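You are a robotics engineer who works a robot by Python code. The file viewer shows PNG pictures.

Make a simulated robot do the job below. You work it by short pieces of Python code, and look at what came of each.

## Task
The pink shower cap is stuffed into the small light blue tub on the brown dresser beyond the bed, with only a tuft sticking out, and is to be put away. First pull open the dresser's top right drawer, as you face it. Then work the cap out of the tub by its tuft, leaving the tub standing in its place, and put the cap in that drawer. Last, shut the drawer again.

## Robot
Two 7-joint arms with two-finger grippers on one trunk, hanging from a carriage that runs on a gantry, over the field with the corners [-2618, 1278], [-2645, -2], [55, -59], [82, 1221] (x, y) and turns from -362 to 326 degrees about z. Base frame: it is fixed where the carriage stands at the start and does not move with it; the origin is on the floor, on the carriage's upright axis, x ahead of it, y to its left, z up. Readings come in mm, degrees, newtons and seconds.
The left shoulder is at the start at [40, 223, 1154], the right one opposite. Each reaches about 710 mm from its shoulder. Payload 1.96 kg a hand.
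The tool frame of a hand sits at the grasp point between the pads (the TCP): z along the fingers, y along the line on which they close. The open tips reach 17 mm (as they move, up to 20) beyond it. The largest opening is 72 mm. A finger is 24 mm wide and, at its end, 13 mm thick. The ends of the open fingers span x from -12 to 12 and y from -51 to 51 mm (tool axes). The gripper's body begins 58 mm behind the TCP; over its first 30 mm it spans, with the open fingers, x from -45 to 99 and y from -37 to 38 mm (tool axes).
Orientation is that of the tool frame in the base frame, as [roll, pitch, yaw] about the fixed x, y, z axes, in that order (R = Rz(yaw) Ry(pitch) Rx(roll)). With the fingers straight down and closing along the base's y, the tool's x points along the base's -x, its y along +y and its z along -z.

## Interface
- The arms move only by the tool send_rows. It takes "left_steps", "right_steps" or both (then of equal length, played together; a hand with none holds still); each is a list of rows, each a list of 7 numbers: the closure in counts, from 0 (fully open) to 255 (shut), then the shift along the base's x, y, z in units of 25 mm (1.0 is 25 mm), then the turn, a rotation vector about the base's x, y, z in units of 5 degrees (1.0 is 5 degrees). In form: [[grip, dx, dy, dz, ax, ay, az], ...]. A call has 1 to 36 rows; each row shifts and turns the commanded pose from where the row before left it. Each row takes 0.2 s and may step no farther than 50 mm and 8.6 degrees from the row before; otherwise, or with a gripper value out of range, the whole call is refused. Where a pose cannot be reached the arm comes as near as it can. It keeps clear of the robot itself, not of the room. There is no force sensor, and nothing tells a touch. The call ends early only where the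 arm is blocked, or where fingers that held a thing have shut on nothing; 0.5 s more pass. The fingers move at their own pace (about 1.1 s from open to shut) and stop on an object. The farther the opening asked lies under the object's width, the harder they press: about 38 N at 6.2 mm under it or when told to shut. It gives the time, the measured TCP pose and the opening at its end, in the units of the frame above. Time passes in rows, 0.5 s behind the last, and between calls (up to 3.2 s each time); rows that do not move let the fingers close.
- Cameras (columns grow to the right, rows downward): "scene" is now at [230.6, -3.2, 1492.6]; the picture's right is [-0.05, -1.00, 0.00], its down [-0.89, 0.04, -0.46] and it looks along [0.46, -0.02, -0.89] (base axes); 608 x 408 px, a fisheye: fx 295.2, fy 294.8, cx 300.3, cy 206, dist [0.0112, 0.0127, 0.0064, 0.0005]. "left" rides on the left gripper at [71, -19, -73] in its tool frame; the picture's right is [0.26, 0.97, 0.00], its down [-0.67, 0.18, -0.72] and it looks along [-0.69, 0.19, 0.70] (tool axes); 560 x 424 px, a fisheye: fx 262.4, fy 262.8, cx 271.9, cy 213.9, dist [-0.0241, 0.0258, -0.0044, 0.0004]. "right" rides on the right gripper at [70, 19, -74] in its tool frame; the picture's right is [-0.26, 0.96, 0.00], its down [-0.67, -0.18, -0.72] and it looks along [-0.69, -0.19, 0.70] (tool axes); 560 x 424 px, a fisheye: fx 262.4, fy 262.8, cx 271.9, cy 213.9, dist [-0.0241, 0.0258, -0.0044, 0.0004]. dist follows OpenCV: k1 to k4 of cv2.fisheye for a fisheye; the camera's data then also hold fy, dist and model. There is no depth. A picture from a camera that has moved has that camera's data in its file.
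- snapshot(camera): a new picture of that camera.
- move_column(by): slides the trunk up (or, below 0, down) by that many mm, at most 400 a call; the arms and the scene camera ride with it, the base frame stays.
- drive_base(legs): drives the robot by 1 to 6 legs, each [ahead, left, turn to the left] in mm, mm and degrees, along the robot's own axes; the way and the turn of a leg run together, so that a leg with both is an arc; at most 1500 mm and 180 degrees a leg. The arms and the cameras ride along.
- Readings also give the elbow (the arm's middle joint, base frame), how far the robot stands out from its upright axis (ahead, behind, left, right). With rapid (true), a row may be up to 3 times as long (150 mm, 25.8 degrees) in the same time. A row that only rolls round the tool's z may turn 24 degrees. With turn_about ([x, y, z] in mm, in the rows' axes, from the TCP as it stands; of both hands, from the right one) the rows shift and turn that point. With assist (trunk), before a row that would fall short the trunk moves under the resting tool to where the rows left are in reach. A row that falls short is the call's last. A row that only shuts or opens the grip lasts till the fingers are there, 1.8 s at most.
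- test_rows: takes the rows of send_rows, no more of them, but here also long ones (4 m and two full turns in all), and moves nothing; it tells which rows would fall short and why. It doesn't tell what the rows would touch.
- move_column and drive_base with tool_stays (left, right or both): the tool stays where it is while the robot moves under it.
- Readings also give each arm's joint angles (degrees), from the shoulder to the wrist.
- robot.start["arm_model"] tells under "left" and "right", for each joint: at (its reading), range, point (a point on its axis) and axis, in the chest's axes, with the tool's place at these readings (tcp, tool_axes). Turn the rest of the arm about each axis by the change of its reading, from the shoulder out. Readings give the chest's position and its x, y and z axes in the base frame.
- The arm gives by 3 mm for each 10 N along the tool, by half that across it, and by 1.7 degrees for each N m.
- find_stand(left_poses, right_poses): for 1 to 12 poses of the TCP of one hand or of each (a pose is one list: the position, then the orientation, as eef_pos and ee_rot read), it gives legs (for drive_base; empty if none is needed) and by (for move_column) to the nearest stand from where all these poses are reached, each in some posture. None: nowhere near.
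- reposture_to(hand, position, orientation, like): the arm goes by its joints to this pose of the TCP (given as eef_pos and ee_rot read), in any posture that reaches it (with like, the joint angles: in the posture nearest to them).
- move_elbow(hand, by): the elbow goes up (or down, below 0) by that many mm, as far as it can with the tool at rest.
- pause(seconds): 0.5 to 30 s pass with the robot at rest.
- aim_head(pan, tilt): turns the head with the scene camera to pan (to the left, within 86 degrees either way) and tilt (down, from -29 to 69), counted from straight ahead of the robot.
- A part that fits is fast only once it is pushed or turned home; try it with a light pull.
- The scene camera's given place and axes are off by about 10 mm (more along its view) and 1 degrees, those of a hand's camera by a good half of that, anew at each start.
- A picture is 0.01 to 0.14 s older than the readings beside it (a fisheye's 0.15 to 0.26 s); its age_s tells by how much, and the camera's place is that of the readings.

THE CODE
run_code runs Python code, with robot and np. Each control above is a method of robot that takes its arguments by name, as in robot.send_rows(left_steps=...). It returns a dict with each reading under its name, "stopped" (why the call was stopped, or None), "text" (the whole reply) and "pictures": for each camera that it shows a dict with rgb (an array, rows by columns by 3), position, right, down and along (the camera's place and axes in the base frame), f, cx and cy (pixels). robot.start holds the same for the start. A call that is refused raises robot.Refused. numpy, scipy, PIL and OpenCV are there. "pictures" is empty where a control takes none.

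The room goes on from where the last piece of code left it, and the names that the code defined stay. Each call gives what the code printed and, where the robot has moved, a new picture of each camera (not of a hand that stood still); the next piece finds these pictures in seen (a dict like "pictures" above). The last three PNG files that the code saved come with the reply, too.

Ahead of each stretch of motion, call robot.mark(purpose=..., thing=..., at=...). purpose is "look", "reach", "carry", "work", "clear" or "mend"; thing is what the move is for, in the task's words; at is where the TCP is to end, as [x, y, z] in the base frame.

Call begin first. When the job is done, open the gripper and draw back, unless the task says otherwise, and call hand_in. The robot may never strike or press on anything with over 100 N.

Request:
begin()

```text
The code runs in /workdir/runs/start0.
t: 0.0
left_eef_pos: [413.6, 157.9, 1303.7]
left_ee_rot: [-179.9, 0.0, 180.0]
left_finger_gap: 72.0
left_joint angles: [158.7, -7.3, 7.0, 53.8, 16.9, -104.7, -7.2]
left_elbow: [160.1, 187.0, 1383.2]
right_eef_pos: [407.7, -234.2, 1280.8]
right_ee_rot: [-180.0, 0.1, 180.0]
right_finger_gap: 72.3
right_joint angles: [161.5, -3.8, -1.1, 64.4, 29.0, -98.1, -28.6]
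right_elbow: [151.9, -205.6, 1391.2]
trunk travel left (down, up): [-477.0, 363.0]
robot x, y, heading: [0.4, -1.3, -0.1]
stands out: [459.0, 94.0, 280.0, 286.0]
chest position: [-1.2, 0.3, 1154.8]
chest axes: [[1.0, 0.0, 0.0], [0.0, 1.0, 0.0], [0.0, 0.0, 1.0]]
head pan, tilt: [-2.6, 62.5]
at 0 s; pictures: scene, right, left
```

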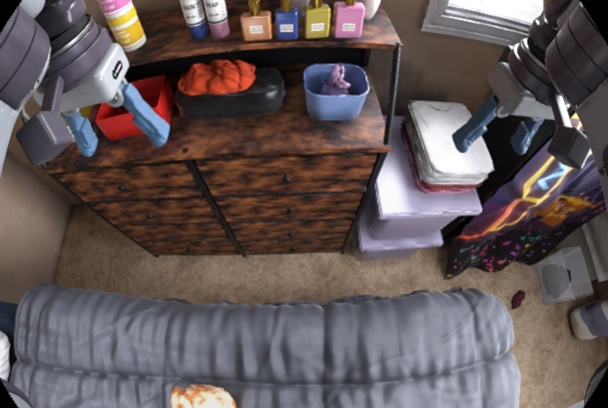

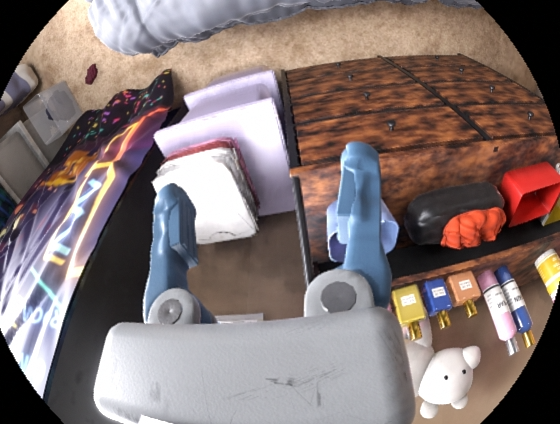

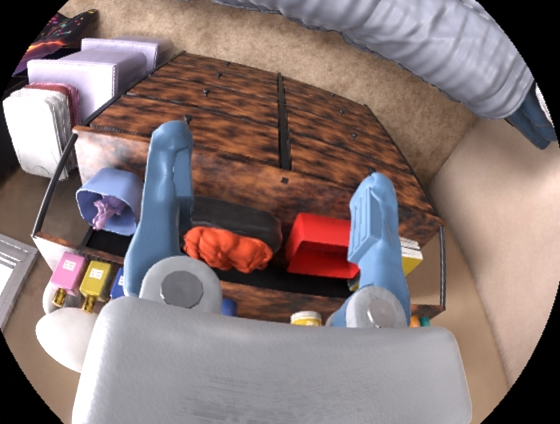

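```python
import cv2, json
from PIL import Image
from scipy.spatial.transform import Rotation as Rot
S=robot.start
print(S.keys())
for k,v in S['pictures'].items():
    print(k,{a:b for a,b in v.items() if a!='rgb'})
print(json.dumps(S['arm_model'])[:5000])
def crop(p,box,sc,name,grid=20):
    x0,y0,x1,y1=box
    im=cv2.resize(np.ascontiguousarray(p['rgb'][y0:y1,x0:x1]),None,fx=sc,fy=sc,interpolation=cv2.INTER_CUBIC)
    if grid:
        for x in range((x0//grid+1)*grid,x1,grid):
            X=int((x-x0+.5)*sc); cv2.line(im,(X,0),(X,8),(0,255,0),1); cv2.putText(im,str(x),(X-12,20),0,.4,(0,255,0),1)
        for y in range((y0//grid+1)*grid,y1,grid):
            Y=int((y-y0+.5)*sc); cv2.line(im,(0,Y),(8,Y),(0,255,0),1); cv2.putText(im,str(y),(10,Y+4),0,.4,(0,255,0),1)
    Image.fromarray(im).save(name)
P0=S['pictures']
crop(P0['scene'],(170,0,430,270),4,'a.png')
crop(P0['left'],(20,30,300,300),4,'b.png')
crop(P0['right'],(270,50,530,320),4,'c.png')
```

```text
dict_keys(['stopped', 'text', 't', 'left_eef_pos', 'left_ee_rot', 'left_finger_gap', 'left_joint angles', 'left_elbow', 'right_eef_pos', 'right_ee_rot', 'right_finger_gap', 'right_joint angles', 'right_elbow', 'trunk travel left (down, up)', 'robot x, y, heading', 'stands out', 'chest position', 'chest axes', 'head pan, tilt', 'pictures', 'arm_model'])
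scene {'position': array([ 230.6,   -3.2, 1492.6]), 'right': array([-0.0455, -0.999 ,  0.    ]), 'down': array([-0.886 ,  0.0403, -0.462 ]), 'along': array([ 0.4615, -0.021 , -0.8869]), 'f': 295.2, 'cx': 300.3, 'cy': 206.0, 'fy': 294.8, 'dist': array([0.0112, 0.0127, 0.0064, 0.0005]), 'model': 'fisheye', 'age_s': 0.238}
right {'position': array([ 337.2, -214.3, 1357.4]), 'right': array([ 2.628e-01,  9.649e-01, -1.000e-04]), 'down': array([ 0.6734, -0.1834,  0.7161]), 'along': array([ 0.6909, -0.1883, -0.698 ]), 'f': 262.4, 'cx': 271.9, 'cy': 213.9, 'fy': 262.8, 'dist': array([-0.0241,  0.0258, -0.0044,  0.0004]), 'model': 'fisheye', 'age_s': 0.189}
left {'position': array([ 343.3,  139.7, 1378.3]), 'right': array([-2.622e-01,  9.651e-01,  3.000e-04]), 'down': array([0.6739, 0.1829, 0.7158]), 'along': array([ 0.6907,  0.1879, -0.6983]), 'f': 262.4, 'cx': 271.9, 'cy': 213.9, 'fy': 262.8, 'dist': array([-0.0241,  0.0258, -0.0044,  0.0004]), 'model': 'fisheye', 'age_s': 0.244}
{"left": {"at": [158.69, -7.33, 6.97, 53.83, 16.9, -104.69, -7.2], "range": [[-66.0, 170.0], [-23.0, 147.0], [-147.0, 147.0], [2.0, 144.0], [-84.0, 84.0], [-115.0, 115.0], [-172.0, 172.0]], "point": [[40.0, 157.9, 0.0], [40.0, 222.7, 0.0], [68.2, 212.7, 72.3], [159.4, 186.1, 230.4], [347.2, 150.0, 306.7], [413.8, 158.4, 324.3], [413.8, 158.5, 269.3]], "axis": [[0.0, -1.0, 0.0], [-0.9317, 0.0, 0.3634], [-0.3604, 0.1276, -0.924], [0.1591, 0.9845, 0.0739], [-0.2515, -0.0319, 0.9673], [0.1253, -0.9921, -0.0002], [0.0001, -0.0002, 1.0]], "slides": [false, false, false, false, false, false, false], "tcp": [413.8, 158.5, 151.3], "tool_axes": [[-1.0, -0.0001, 0.0001], [-0.0001, 1.0, 0.0002], [-0.0001, 0.0002, -1.0]]}, "right": {"at": [161.48, -3.77, -1.07, 64.4, 29.01, -98.1, -28.56], "range": [[-66.0, 170.0],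 [-23.0, 147.0], [-147.0, 147.0], [2.0, 144.0], [-84.0, 84.0], [-115.0, 115.0], [-172.0, 172.0]], "point": [[40.0, -157.9, 0.0], [40.0, -222.7, 0.0], [64.8, -217.5, 74.0], [148.9, -206.1, 237.8], [347.9, -201.8, 290.5], [408.3, -234.7, 300.2], [408.3, -234.7, 245.2]], "axis": [[0.0, -1.0, 0.0], [0.9482, 0.0, -0.3177], [0.317, 0.0657, 0.9461], [-0.0032, 0.9977, -0.0682], [0.1239, -0.0673, -0.99], [-0.4784, -0.8781, -0.0002], [0.0002, 0.0002, -1.0]], "slides": [false, false, false, false, false, false, false], "tcp": [408.3, -234.7, 127.2], "tool_axes": [[-1.0, 0.0004, -0.0002], [0.0004, 1.0, 0.0002], [0.0002, 0.0002, -1.0]]}}
at 0 s; pictures: a.png, b.png, c.png
```

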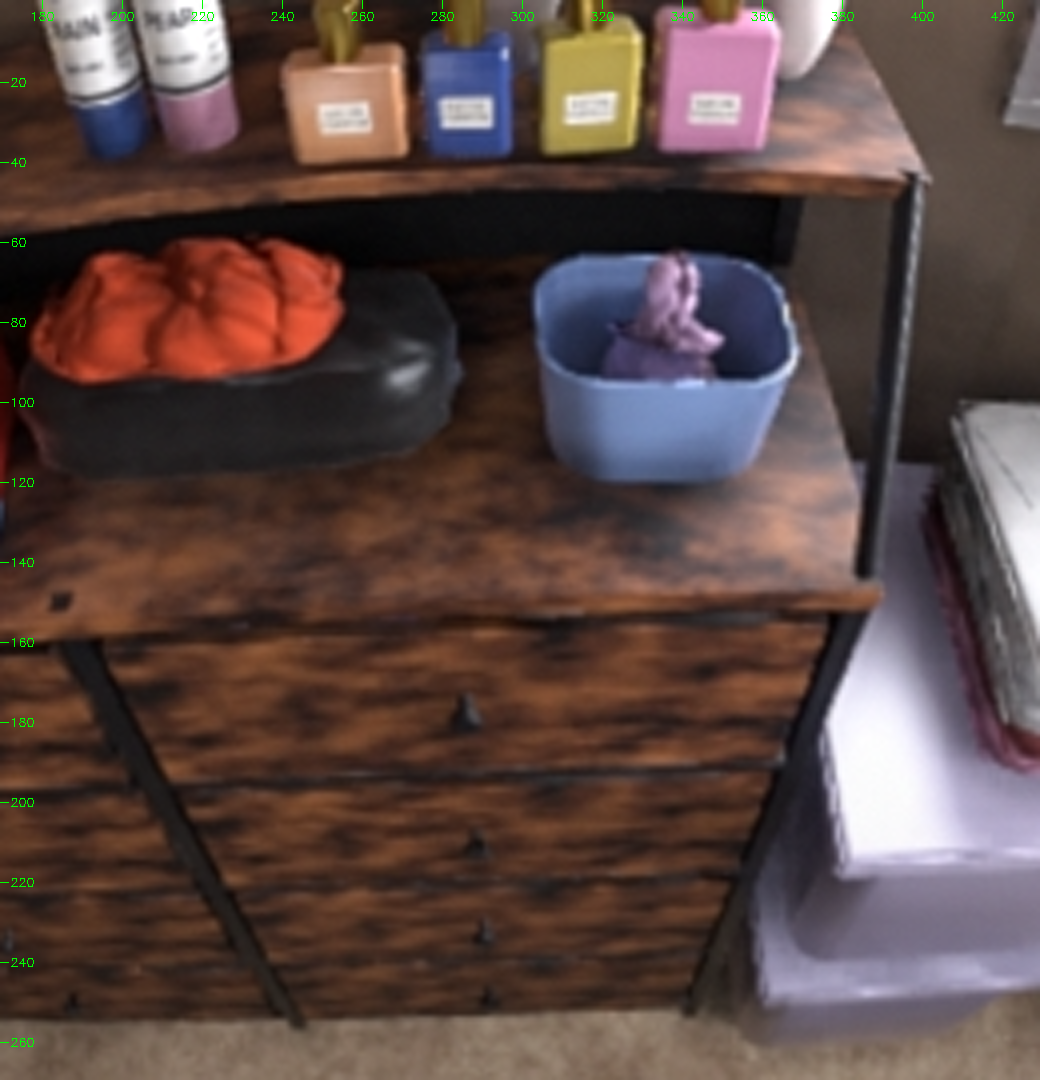

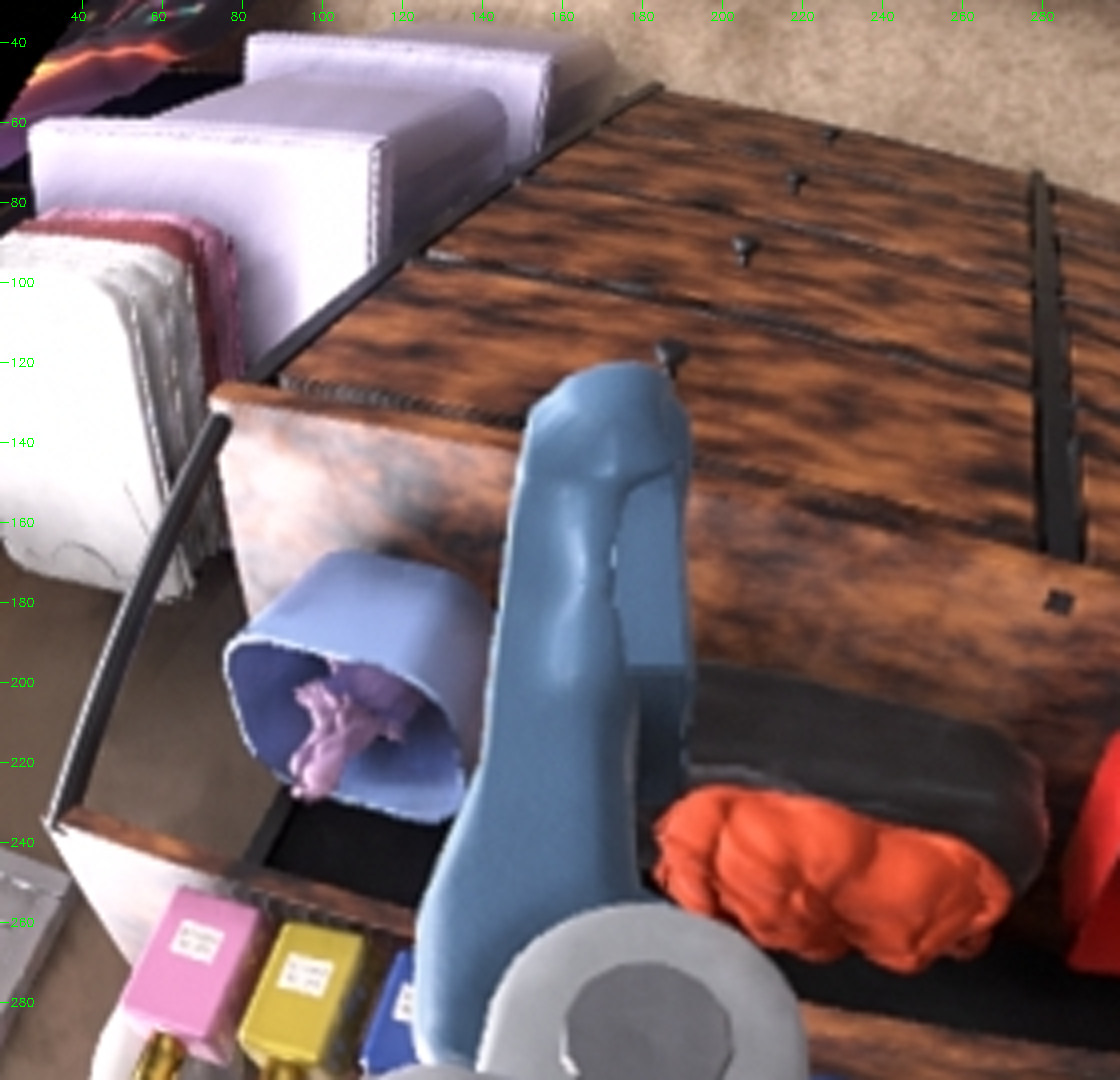

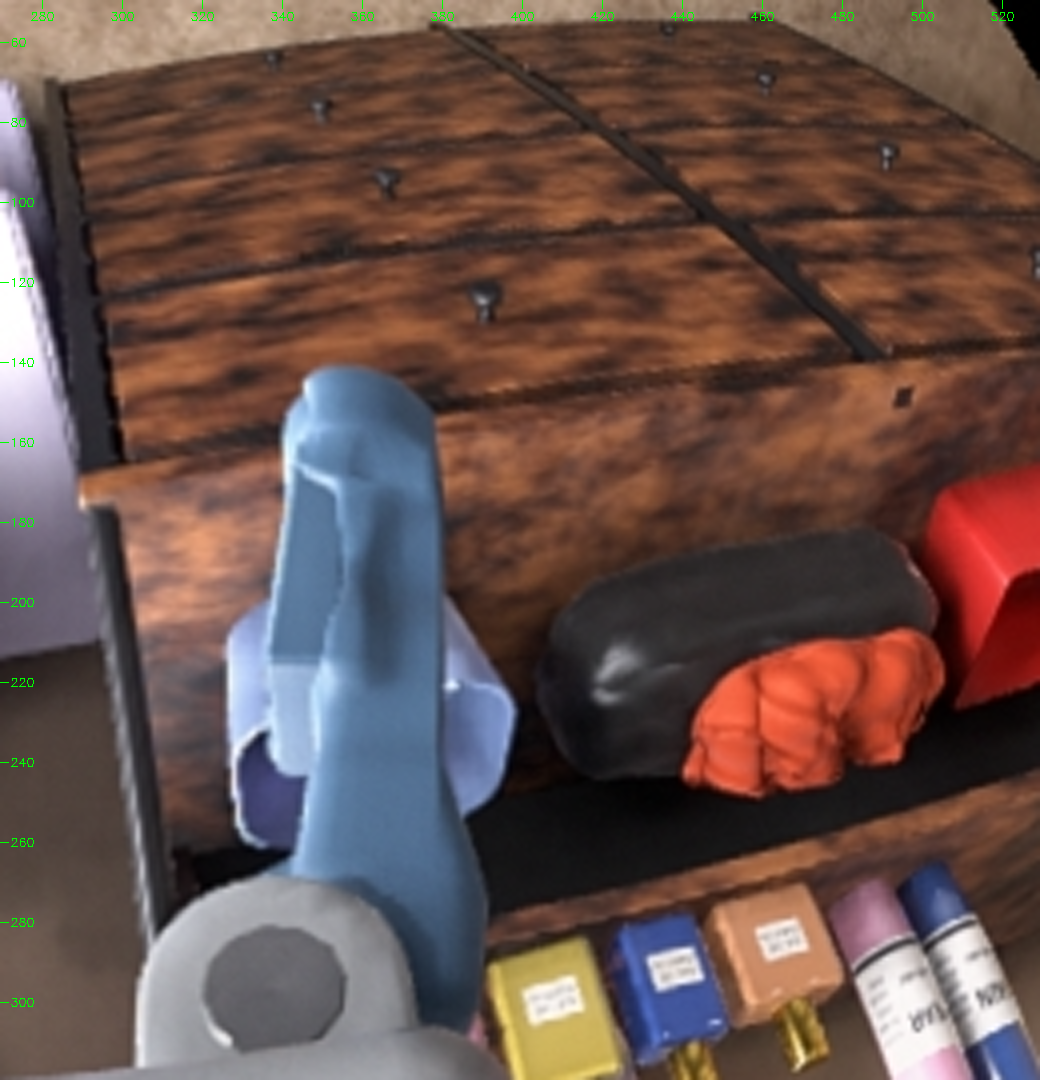

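```python
np.set_printoptions(precision=1,suppress=True,linewidth=160)
def K(p): return np.array([[p['f'],0,p['cx']],[0,p.get('fy',p['f']),p['cy']],[0,0,1.]])
def RC(p): return np.array([p['right'],p['down'],p['along']]).T
def ray(p,uv):
    x=(uv[0]-p['cx'])/p['f']; y=(uv[1]-p['cy'])/p['fy']; td=np.hypot(x,y); k=p['dist']; t=td
    for i in range(20):
        f=t*(1+k[0]*t**2+k[1]*t**4+k[2]*t**6+k[3]*t**8)-td
        t-=f/(1+3*k[0]*t**2+5*k[1]*t**4+7*k[2]*t**6+9*k[3]*t**8)
    s=np.sin(t)/max(td,1e-9)
    d=RC(p)@np.array([x*s,y*s,np.cos(t)])
    return np.array(p['position'],float),d/np.linalg.norm(d)
def proj(p,X):
    X=np.atleast_2d(np.array(X,float)); c=(X-p['position'])@RC(p)
    r=np.hypot(c[:,0],c[:,1]); t=np.arctan2(r,c[:,2]); k=p['dist']
    td=t*(1+k[0]*t**2+k[1]*t**4+k[2]*t**6+k[3]*t**8); s=td/np.maximum(r,1e-9)
    return np.c_[c[:,0]*s*p['f']+p['cx'],c[:,1]*s*p['fy']+p['cy']]
def tri(*obs):
    A=np.zeros((3,3));b=np.zeros(3);rs=[ray(p,uv) for p,uv in obs]
    for o,d in rs:
        M=np.eye(3)-np.outer(d,d);A+=M;b+=M@o
    X=np.linalg.solve(A,b)
    return X,np.array([np.linalg.norm(np.cross(X-o,d)) for o,d in rs])
def onz(p,uv,z):
    o,d=ray(p,uv); return o+d*(z-o[2])/d[2]
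def onx(p,uv,x):
    o,d=ray(p,uv); return o+d*(x-o[0])/d[0]
def U(x0,y0,sc): return lambda X,Y:(x0+(X+.5)/sc-.5,y0+(Y+.5)/sc-.5)
s,l,r=P0['scene'],P0['left'],P0['right']
us,ul,ur=U(170,0,4),U(20,30,4),U(270,50,4)
pts={'knob1':[(s,us(466,718)),(l,ul(671,351)),(r,ur(485,294))],
'knob2':[(s,us(476,848)),(l,ul(745,246)),(r,ur(387,178))],
'knob3':[(s,us(485,936)),(l,ul(796,178)),(r,ur(320,103))],
'mark':[(s,us(61,601)),(l,ul(1059,601)),(r,ur(903,397))],
'topcorner':[(s,us(880,584)),(l,ul(209,402)),(r,ur(82,502))],
'shelfcorner':[(s,us(928,177)),(l,ul(46,824))],
'tufttop':[(s,us(675,256)),(l,ul(308,796))],
'pinklabel':[(s,us(714,108)),(l,ul(197,939))],
'yellabel':[(s,us(590,107)),(l,ul(306,973)),(r,ur(553,1001))],
'bluelabel':[(s,us(467,112)),(r,ur(676,968))],
'orangelabel':[(s,us(343,117)),(r,ur(781,938))],
'foot':[(s,us(690,1015)),(l,ul(660,86)),(r,ur(52,80))],
'midfoot':[(s,us(298,1026)),(l,ul(1038,172)),(r,ur(440,25))],
}
for k,v in pts.items(): print(k,*tri(*v))
```

```text
knob1 [659.2   8.1 800.3] [16.9 13.9  6.2]
knob2 [662.    9.2 591.2] [17.4 13.4  7. ]
knob3 [662.6   9.9 382.9] [19.8 14.4  8.6]
mark [698.8 268.1 915.5] [11.5  9.2  3.2]
topcorner [ 665.4 -256.6  926.5] [20.  16.2  8. ]
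shelfcorner [ 741.5 -232.3 1175.7] [14. 14.]
tufttop [ 768.1 -111.4 1101. ] [12.7 12.7]
pinklabel [ 748.2 -119.7 1205. ] [13.3 13.3]
yellabel [ 793.   -76.3 1182.2] [17.4 13.2  5.8]
bluelabel [ 838.2    0.5 1166.3] [3.3 3.3]
orangelabel [ 842.9   68.9 1165.1] [3.3 3.3]
foot [ 680.  -243.2   21.6] [24.  20.9  9. ]
midfoot [691.5 266.1  26.3] [18.1 14.5  7.4]
at 0 s; pictures: none, as the robot has not moved
```

```python
def avg(cam,n=6):
    ps=[robot.snapshot(camera=cam)['pictures'][cam] for i in range(n)]
    p=dict(ps[-1]); p['rgb']=np.mean([q['rgb'].astype(float) for q in ps],0).round().astype(np.uint8)
    print(cam,np.std([q['rgb'].astype(float) for q in ps],0).mean(),p['position'])
    return p
A0={c:avg(c,3) for c in ['scene','left','right']}
crop(A0['scene'],(0,0,608,408),2,'a.png',40)
crop(A0['left'],(0,0,560,424),2,'b.png',40)
crop(A0['right'],(0,0,560,424),2,'c.png',40)
```

```text
scene 0.5338129005898536 [ 230.6   -3.2 1492.6]
left 1.368106591506828 [ 343.3  139.7 1378.3]
right 1.9229177109161428 [ 337.2 -214.3 1357.4]
at 0 s; pictures: a.png, b.png, c.png
```

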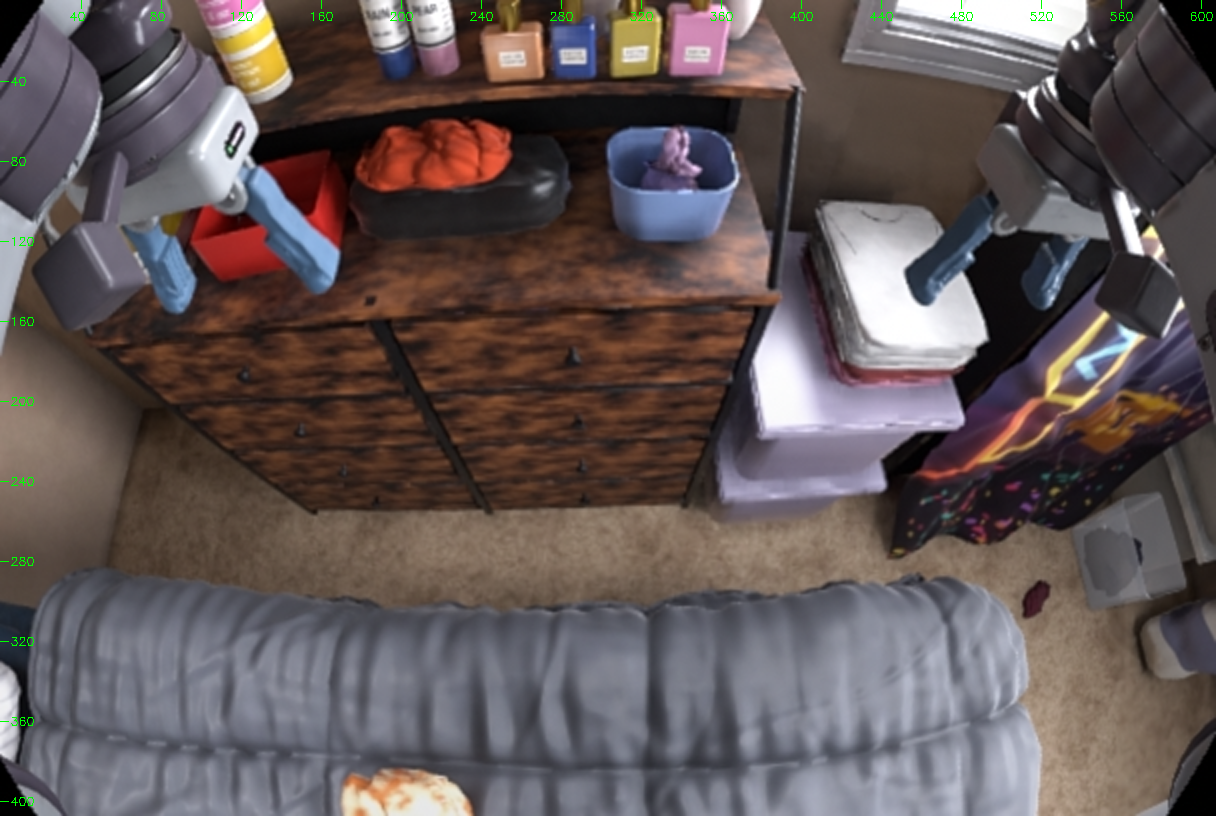

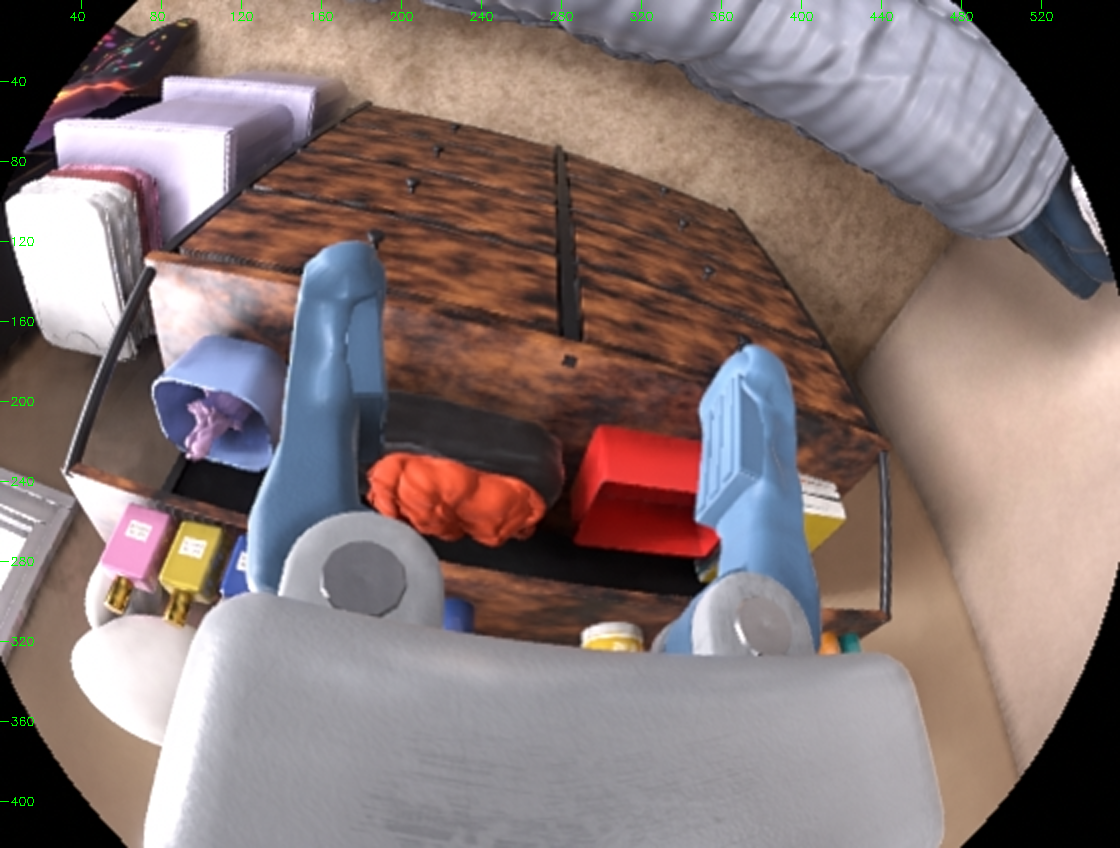

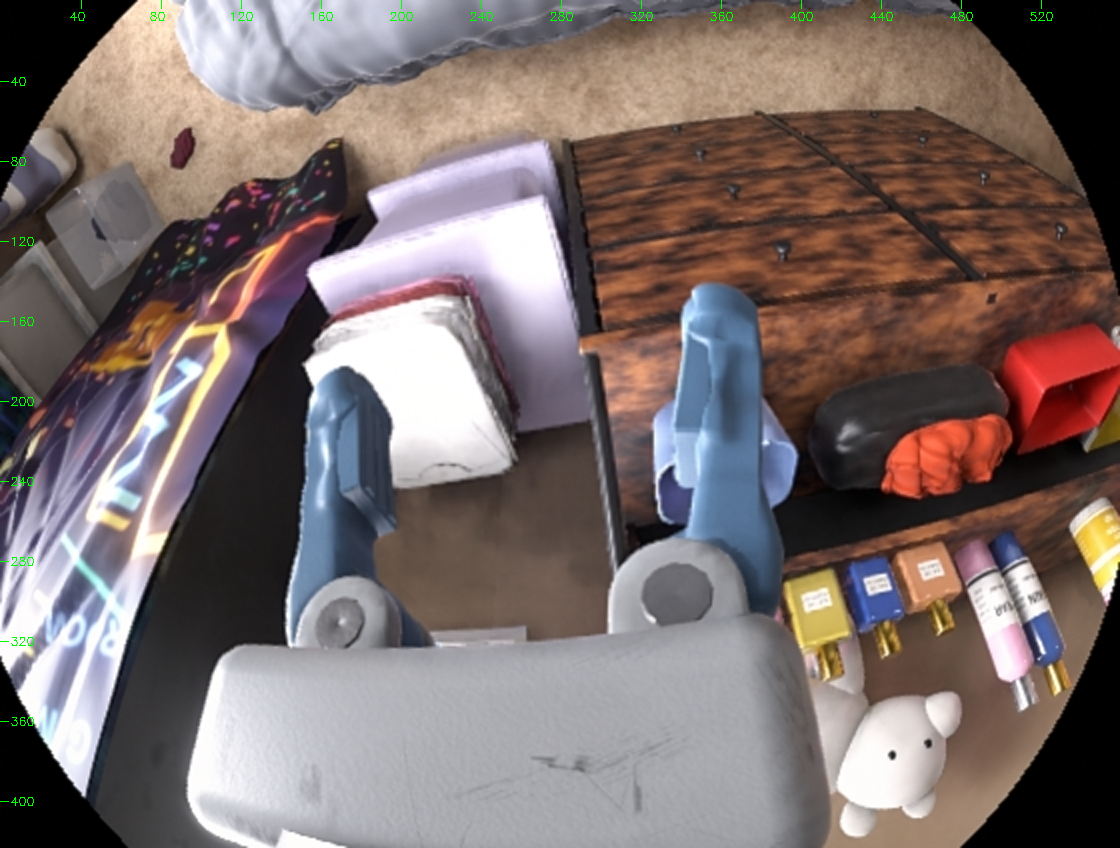

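```python
from scipy.optimize import least_squares
u2=U(0,0,2)
for c in A0: A0[c]['cam']=c; P0[c]['cam']=c
pts.update({
'knobL1':[(s,u2(244,376)),(r,u2(1061,229))],
'knobL2':[(s,u2(301,432)),(l,u2(709,270)),(r,u2(984,175))],
'knobL3':[(s,u2(344,472)),(l,u2(684,222)),(r,u2(923,138))],
'knobL4':[(s,u2(376,502)),(l,u2(665,188)),(r,u2(874,114))],
'knob4':[(s,u2(585,500)),(l,u2(456,126)),(r,u2(677,129))],
'sock':[(s,u2(1036,599)),(r,u2(182,148))],
'leftfoot':[(s,u2(314,514)),(l,u2(732,209)),(r,u2(918,108))],
'boxc':[(s,u2(962,420)),(l,u2(55,128)),(r,u2(307,270))],
'tap':[(s,u2(897,552)),(l,u2(186,23)),(r,u2(334,145))],
})
def T_of(res,h):
    return np.array(res[h+'_eef_pos']),Rot.from_euler('xyz',res[h+'_ee_rot'],degrees=True).as_matrix()
CAL={c:np.zeros(6) for c in A0}
def cal(p,C=None):
    C=C or CAL; d=C[p['cam']]; R=RC(p); q=dict(p)
    q['position']=np.array(p['position'])+R@d[:3]; R2=R@Rot.from_rotvec(np.radians(d[3:])).as_matrix()
    q['right'],q['down'],q['along']=R2.T; return q
known=[]
pl,Rl=T_of(S,'left'); pr,Rr=T_of(S,'right')
known+=[(s,u2(320,288),pl+Rl@[0,-43,15],2.),(s,u2(176,308),pl+Rl@[0,43,15],2.),(s,u2(923,299),pr+Rr@[0,43,15],2.),(s,u2(1040,304),pr+Rr@[0,-43,15],2.)]
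for p,uv,X,_ in known: print(uv,proj(p,X))
def BA(pts,cons=None,verbose=True):
    names=list(pts); cams=['scene','left','right']
    x0=np.r_[np.concatenate([CAL[c] for c in cams]),np.concatenate([tri(*[(cal(o[0]),o[1]) for o in pts[n]])[0] for n in names])]
    def un(x): return {c:x[6*i:6*i+6] for i,c in enumerate(cams)},{n:x[18+3*i:21+3*i] for i,n in enumerate(names)}
    def f(x):
        C,X=un(x); out=[C['scene']/[7,7,12,.8,.8,.8],C['left']/[4,4,6,.5,.5,.5],C['right']/[4,4,6,.5,.5,.5]]
        cache={}
        def cc(p):
            if id(p) not in cache: cache[id(p)]=cal(p,C)
            return cache[id(p)]
        for n in names:
            for o in pts[n]: out.append((proj(cc(o[0]),X[n])[0]-o[1])/.6)
        for p,uv,Y,sg in known: out.append((proj(cc(p),Y)[0]-uv)/sg)
        if cons: out.append(np.array(cons(X)))
        return np.concatenate(out)
    so=least_squares(f,x0,loss='soft_l1',x_scale='jac'); C,X=un(so.x)
    if verbose:
        print('cost',so.cost)
        for c in cams: print(c,np.round(C[c],2).tolist())
        for n in names: print(n,X[n],np.array([np.linalg.norm(proj(cal(o[0],C),X[n])[0]-o[1]) for o in pts[n]]))
    return C,X
def cons(X):
    o=[X['foot'][2]/8,X['midfoot'][2]/8,X['leftfoot'][2]/8,(X['mark'][2]-X['topcorner'][2])/2]
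    for i in '234':
        o+=list((X['knob'+i]-X['knob1'])[:2]/2)+list((X['knobL'+i]-X['knobL1'])[:2]/2)
    for i in '1234': o.append((X['knob'+i][2]-X['knobL'+i][2])/2)
    return o
CAL,X=BA(pts,cons)
for p,uv,Y,_ in known: print(uv,proj(cal(p),Y))
```

```text
(159.75, 143.75) [[169.6 140.7]]
(87.75, 153.75) [[ 99.2 149.5]]
(461.25, 149.25) [[464.7 151.4]]
(519.75, 151.75) [[520.5 153.7]]
cost 19.3941540475068
scene [6.19, -6.54, 5.23, -1.14, 0.19, 0.83]
left [-2.11, 11.0, 11.46, 0.12, 0.04, -0.91]
right [8.27, 4.88, 5.88, 0.07, -0.15, -0.21]
knob1 [666.8   6.1 796.5] [0.3 0.9 0.1]
knob2 [667.2   6.1 587.7] [0.4 0.2 0.1]
knob3 [667.    6.3 377.3] [0.2 0.3 0.4]
mark [701.  262.2 917.9] [0.2 0.3 0.1]
topcorner [ 676.9 -260.5  918.4] [0.5 0.6 0.1]
shelfcorner [ 791.9 -264.1 1147.7] [0.2 0.2]
tufttop [ 823.6 -134.  1063.3] [0.3 0.3]
pinklabel [ 799.2 -141.1 1179.4] [0.1 0.1]
yellabel [ 800.6  -76.7 1178.9] [0.1 0.2 0.2]
bluelabel [ 797.5  -13.9 1179.8] [0. 0.]
orangelabel [ 805.3   49.9 1177.2] [0.1 0.1]
foot [ 686.2 -251.    -0.9] [0.6 0.4 0.2]
midfoot [698.1 265.1   3. ] [0.2 0.6 0.4]
knobL1 [680.1 520.5 797. ] [0.2 0.3]
knobL2 [680.2 520.3 587.6] [0.3 0.2 0.2]
knobL3 [680.1 520.4 377.4] [0.5 0.2 0.6]
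knobL4 [680.2 520.3 168.4] [0.5 0.2 0.3]
knob4 [667.7   7.  168.5] [0.2 0.4 0.5]
sock [  283.  -1301.6    -8.3] [0.2 0.2]
leftfoot [710.3 780.8  -1.4] [0.5 0.2 0.2]
boxc [ 590.2 -659.6  671.8] [0.3 0.6 0.8]
tap [ 495.4 -834.9    5.3] [0.2 0.6 0.5]
(159.75, 143.75) [[159.2 143.2]]
(87.75, 153.75) [[ 89.4 153.3]]
(461.25, 149.25) [[461.2 148.7]]
(519.75, 151.75) [[518.5 150.2]]
at 0 s; pictures: none, as the robot has not moved
```

```python
crop(A0['scene'],(290,30,410,160),8,'a.png',10)
crop(A0['left'],(25,150,155,270),8,'b.png',10)
crop(A0['right'],(370,105,410,145),20,'c.png',10)
```

```text
at 0 s; pictures: a.png, b.png, c.png
```

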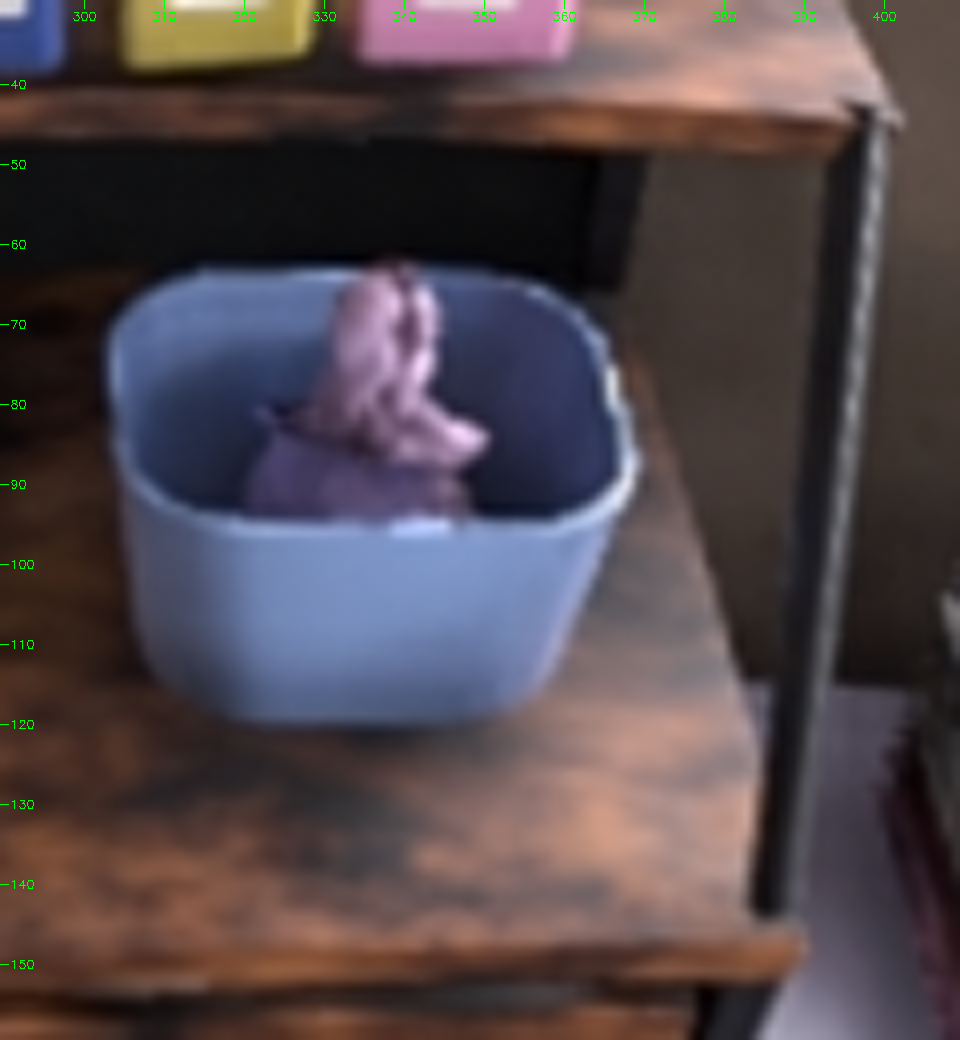

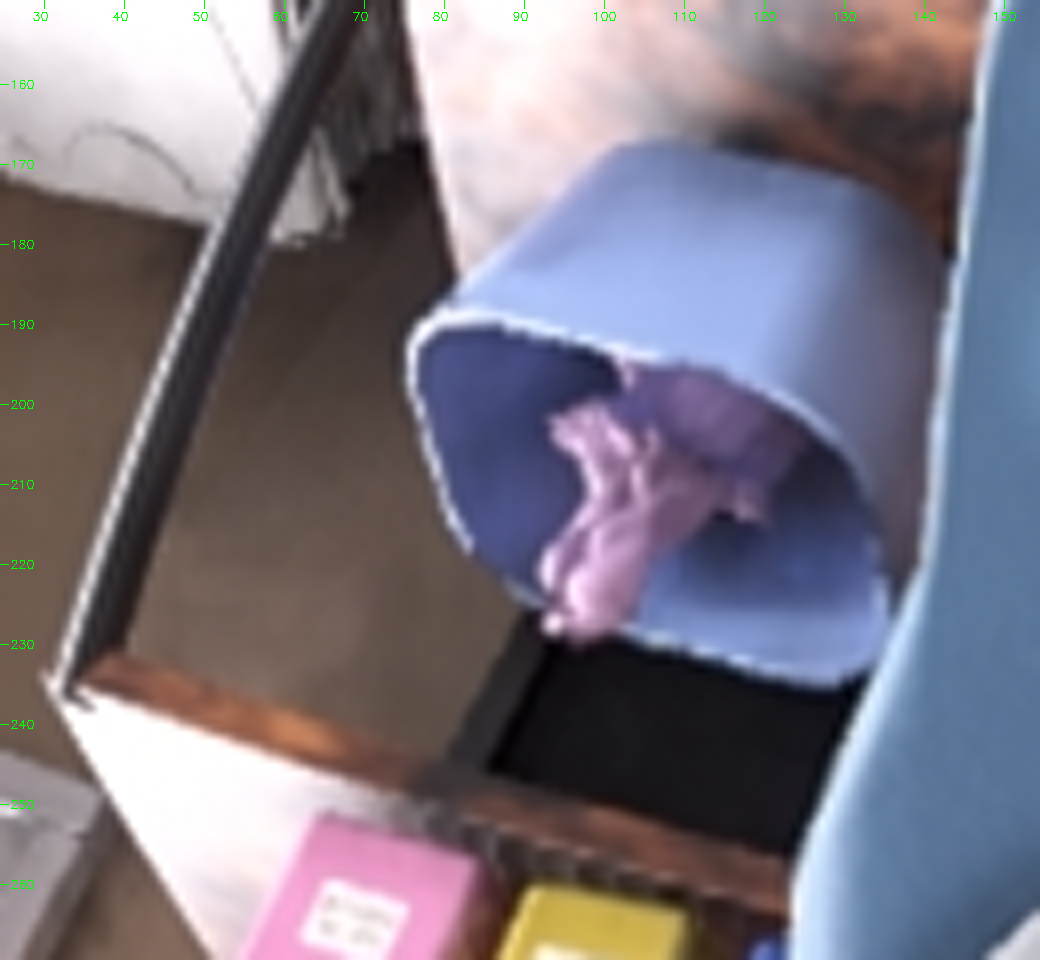

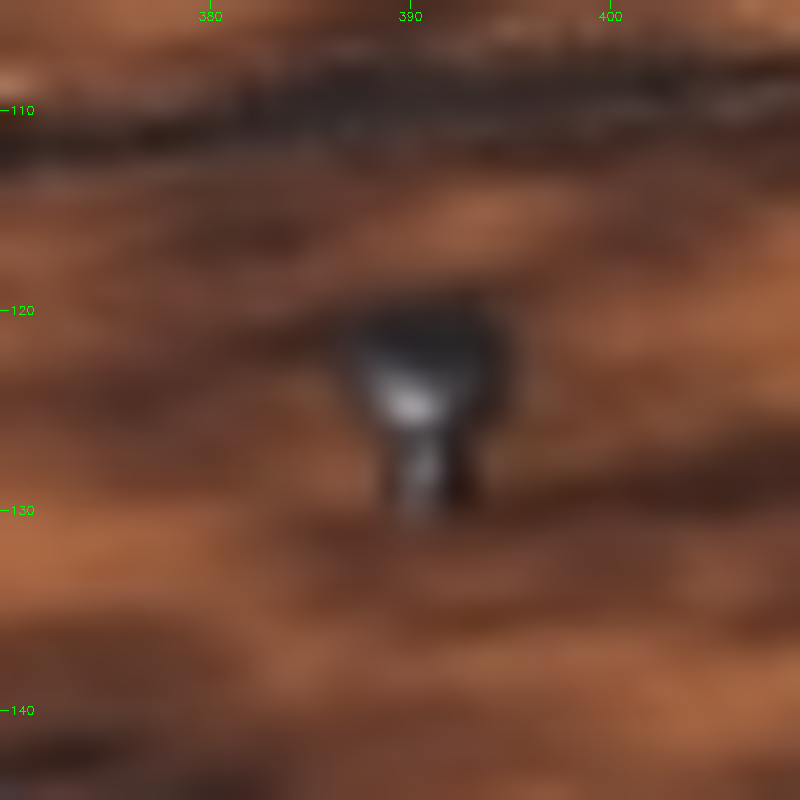

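```python
sc_,lc_,rc_=cal(s),cal(l),cal(r)
ua,ub,uc=U(290,30,8),U(25,150,8),U(370,105,20)
rimS=[ua(*p) for p in [(113,350),(135,305),(200,273),(300,273),(480,275),(540,293),(595,340),(615,400),(630,460),(605,505),(550,528),(420,528),(260,530),(180,515),(130,475),(117,410)]]
rimL=[ub(*p) for p in [(412,360),(430,322),(480,314),(560,337),(640,355),(720,368),(790,405),(850,470),(878,550),(880,640),(830,683),(740,670),(640,635),(530,600),(470,545),(430,450)]]
def pd(P,Q):
    out=[]
    for p in P:
        a=Q;b=np.roll(Q,1,0);t=np.clip(((p-a)*(b-a)).sum(1)/((b-a)**2).sum(1),0,1)
        out.append(np.linalg.norm(a+t[:,None]*(b-a)-p,axis=1).min())
    return np.mean(out)
for z in range(1000,1050,5):
    a=np.array([onz(sc_,p,z) for p in rimS]);b=np.array([onz(lc_,p,z) for p in rimL]);print(z,round(pd(a,b),1),a.min(0),a.max(0))
print('base',[onz(sc_,ua(*p),918) for p in [(240,722),(480,720),(150,670),(545,680)]])
print('lobe',tri((sc_,ua(485,436)),(lc_,ub(553,422))))
print('spike',tri((sc_,ua(262,413)),(lc_,ub(762,520))))
print('tuft',tri((sc_,ua(388,265)),(lc_,ub(575,635))))
print('tuft mid',tri((sc_,ua(385,335)),(lc_,ub(598,570))))
print('shelf top edge',[onz(sc_,ua(*p),1148) for p in [(10,92),(400,95),(830,115)]])
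print('shelf low edge',tri((sc_,ua(828,158)),(lc_,ub(125,655))),[onx(sc_,ua(*p),794) for p in [(10,137),(400,140),(830,158)]])
print('post foot',tri((sc_,ua(775,915)),(lc_,ul(222,418)),(rc_,ur(104,510))))
print('knob',[onz(rc_,uc(*p),796.5) for p in [(430,515),(425,345),(338,345),(515,350),(385,480),(478,480)]])
print('knob base',tri((sc_,us(467,697)),(lc_,ul(668,376)),(rc_,uc(430,510))))
print('drawer',[onx(sc_,us(*p),687) for p in [(828,620),(778,760),(470,628),(470,770)]],[onx(sc_,us(*p),697) for p in [(105,645),(170,780)]])
print('back',onz(sc_,ua(50,275),918),onz(sc_,ua(620,290),918))
print('black bag',[onz(sc_,us(*p),918) for p in [(400,450),(330,465),(100,478)]],tri((sc_,us(463,372)),(rc_,ur(538,690))))
print('bed', tri((sc_,u2(915,578)),(rc_,u2(315,110))))
```

```text
1000 7.1 [ 775.  -216.5 1000. ] [ 909.8  -53.6 1000. ]
1005 5.6 [ 769.5 -214.4 1005. ] [ 902.9  -53.2 1005. ]
1010 4.1 [ 764.1 -212.3 1010. ] [ 896.1  -52.7 1010. ]
1015 2.6 [ 758.6 -210.2 1015. ] [ 889.3  -52.3 1015. ]
1020 1.6 [ 753.2 -208.1 1020. ] [ 882.4  -51.8 1020. ]
1025 2.0 [ 747.7 -206.  1025. ] [ 875.6  -51.4 1025. ]
1030 2.9 [ 742.2 -203.9 1030. ] [ 868.8  -50.9 1030. ]
1035 4.3 [ 736.8 -201.8 1035. ] [ 861.9  -50.5 1035. ]
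1040 5.7 [ 731.3 -199.7 1040. ] [ 855.1  -50.1 1040. ]
1045 7.2 [ 725.8 -197.6 1045. ] [ 848.3  -49.6 1045. ]
base [array([771.3, -90.2, 918. ]), array([ 769.5, -170.1,  918. ]), array([796.9, -62.5, 918. ]), array([ 787.8, -195.5,  918. ])]
lobe (array([ 806.1, -166.4, 1008.7]), array([1.9, 1.9]))
spike (array([ 829.4,  -98.9, 1003.8]), array([1.2, 1.2]))
tuft (array([ 822. , -132.8, 1066.3]), array([0.1, 0.1]))
tuft mid (array([ 814.2, -132.3, 1046.8]), array([1.1, 1.1]))
shelf top edge [array([ 794. ,  -21.9, 1148. ]), array([ 789. , -124.1, 1148. ]), array([ 787.5, -243.2, 1148. ])]
shelf low edge (array([ 792.7, -247.8, 1130.6]), array([0.4, 0.4])) [array([ 794. ,  -21.6, 1133.4]), array([ 794. , -126.4, 1130.1]), array([ 794. , -249.1, 1129.3])]
post foot (array([ 683.4, -251. ,  920.4]), array([1.4, 0.8, 0.7]))
knob [array([687.2,   6.1, 796.5]), array([662.7,   5.8, 796.5]), array([660.9,  -6. , 796.5]), array([665.2,  18.2, 796.5]), array([681.2,  -0. , 796.5]), array([683.1,  12.9, 796.5])]
knob base (array([683.6,   5.2, 798. ]), array([0.4, 1.9, 1.6]))
drawer [array([ 687. , -238.1,  868.5]), array([ 687. , -238.9,  678.3]), array([687. ,  -0.5, 875.2]), array([687. ,   7.4, 687.8])] [array([697., 245., 872.]), array([697. , 249.7, 682.9])]
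back [1023.8  -40.5  918. ] [1010.8 -268.4  918. ]
black bag [array([809.1,  40.8, 918. ]), array([799.5,  88. , 918. ]), array([808.5, 251.1, 918. ])] (array([857.4,  -4.9, 948.5]), array([4.4, 4.4]))
bed (array([ 376.6, -694.1,  320.4]), array([1.3, 1.3]))
at 0 s; pictures: none, as the robot has not moved
```

```python
crop(A0['scene'],(0,0,190,180),5,'a.png',10)
crop(A0['scene'],(430,0,608,180),5,'b.png',10)
AM=S['arm_model']
def fk(h,q,full=False):
    m=AM[h]; R=np.eye(3); t=np.zeros(3); P=[];Ax=[]
    for i in range(7):
        a=np.array(m['axis'][i]);a=a/np.linalg.norm(a);p=np.array(m['point'][i])
        P.append(R@p+t);Ax.append(R@a)
        Ri=Rot.from_rotvec(a*np.radians(q[i]-m['at'][i])).as_matrix()
        t=R@(p-Ri@p)+t; R=R@Ri
    T=R@np.array(m['tcp'])+t; RR=R@np.array(m['tool_axes']).T
    return (T,RR,np.array(P),np.array(Ax)) if full else (T,RR)
def ik(h,p,R,q0,marg=3):
    rg=np.array(AM[h]['range']); lo,hi=rg[:,0]+marg,rg[:,1]-marg; q=np.clip(np.array(q0,float),lo,hi)
    for it in range(80):
        T,RR,P,Ax=fk(h,q,True)
        e=np.r_[p-T,200*Rot.from_matrix(R@RR.T).as_rotvec()]
        if np.linalg.norm(e)<.2: break
        J=np.r_[np.cross(Ax,T-P).T,200*Ax.T]
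        w=np.ones(7)
        for k in range(3):
            Jw=J*w; dq=np.degrees(w*(Jw.T@np.linalg.solve(Jw@Jw.T+100*np.eye(6),e)))
            bad=((q<=lo)&(dq<0))|((q>=hi)&(dq>0))
            if not bad.any(): break
            w[bad]=0
        dq*=min(1,15/np.abs(dq).max()); q=np.clip(q+dq,lo,hi)
    return q,np.linalg.norm(e)
def ori(pitch,yaw,roll):
    # fingers ahead, pitched down, yawed left; roll 0: camera below, 90: camera left, 180: camera on top
    B=np.array([[0,0,-1],[0,1,0],[1,0,0.]]).T
    return Rot.from_euler('z',yaw,degrees=True).as_matrix()@Rot.from_euler('y',pitch,degrees=True).as_matrix()@Rot.from_euler('x',roll,degrees=True).as_matrix()@B
print(ori(90,0,0),ori(0,0,90),ori(0,0,180))
def tochest(st,p,R):
    Rz=Rot.from_euler('z',st[3],degrees=True).as_matrix(); return Rz.T@(np.array(p)-st[:3]),Rz.T@R
def intool(cam,uv,p,R,ax,val):
    o,d=ray(cam,uv); o=R.T@(o-p); d=R.T@d; return o+d*(val-o[ax])/d[ax]
for q in [(228,87),(258,130),(215,200),(175,170)]: print(intool(sc_,u2(*q),pl,Rl,1,-37))
```

```text
[[-1.  0.  0.]
 [ 0.  1.  0.]
 [-0.  0. -1.]] [[ 0.  0.  1.]
 [ 1.  0.  0.]
 [-0.  1.  0.]] [[ 0.  0.  1.]
 [ 0. -1.  0.]
 [ 1.  0.  0.]]
[-21.4 -37.  -87.2]
[-26.9 -37.  -60.8]
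[ 20.6 -37.  -65.3]
[ 29.5 -37.  -88.8]
at 0 s; pictures: a.png, b.png
```

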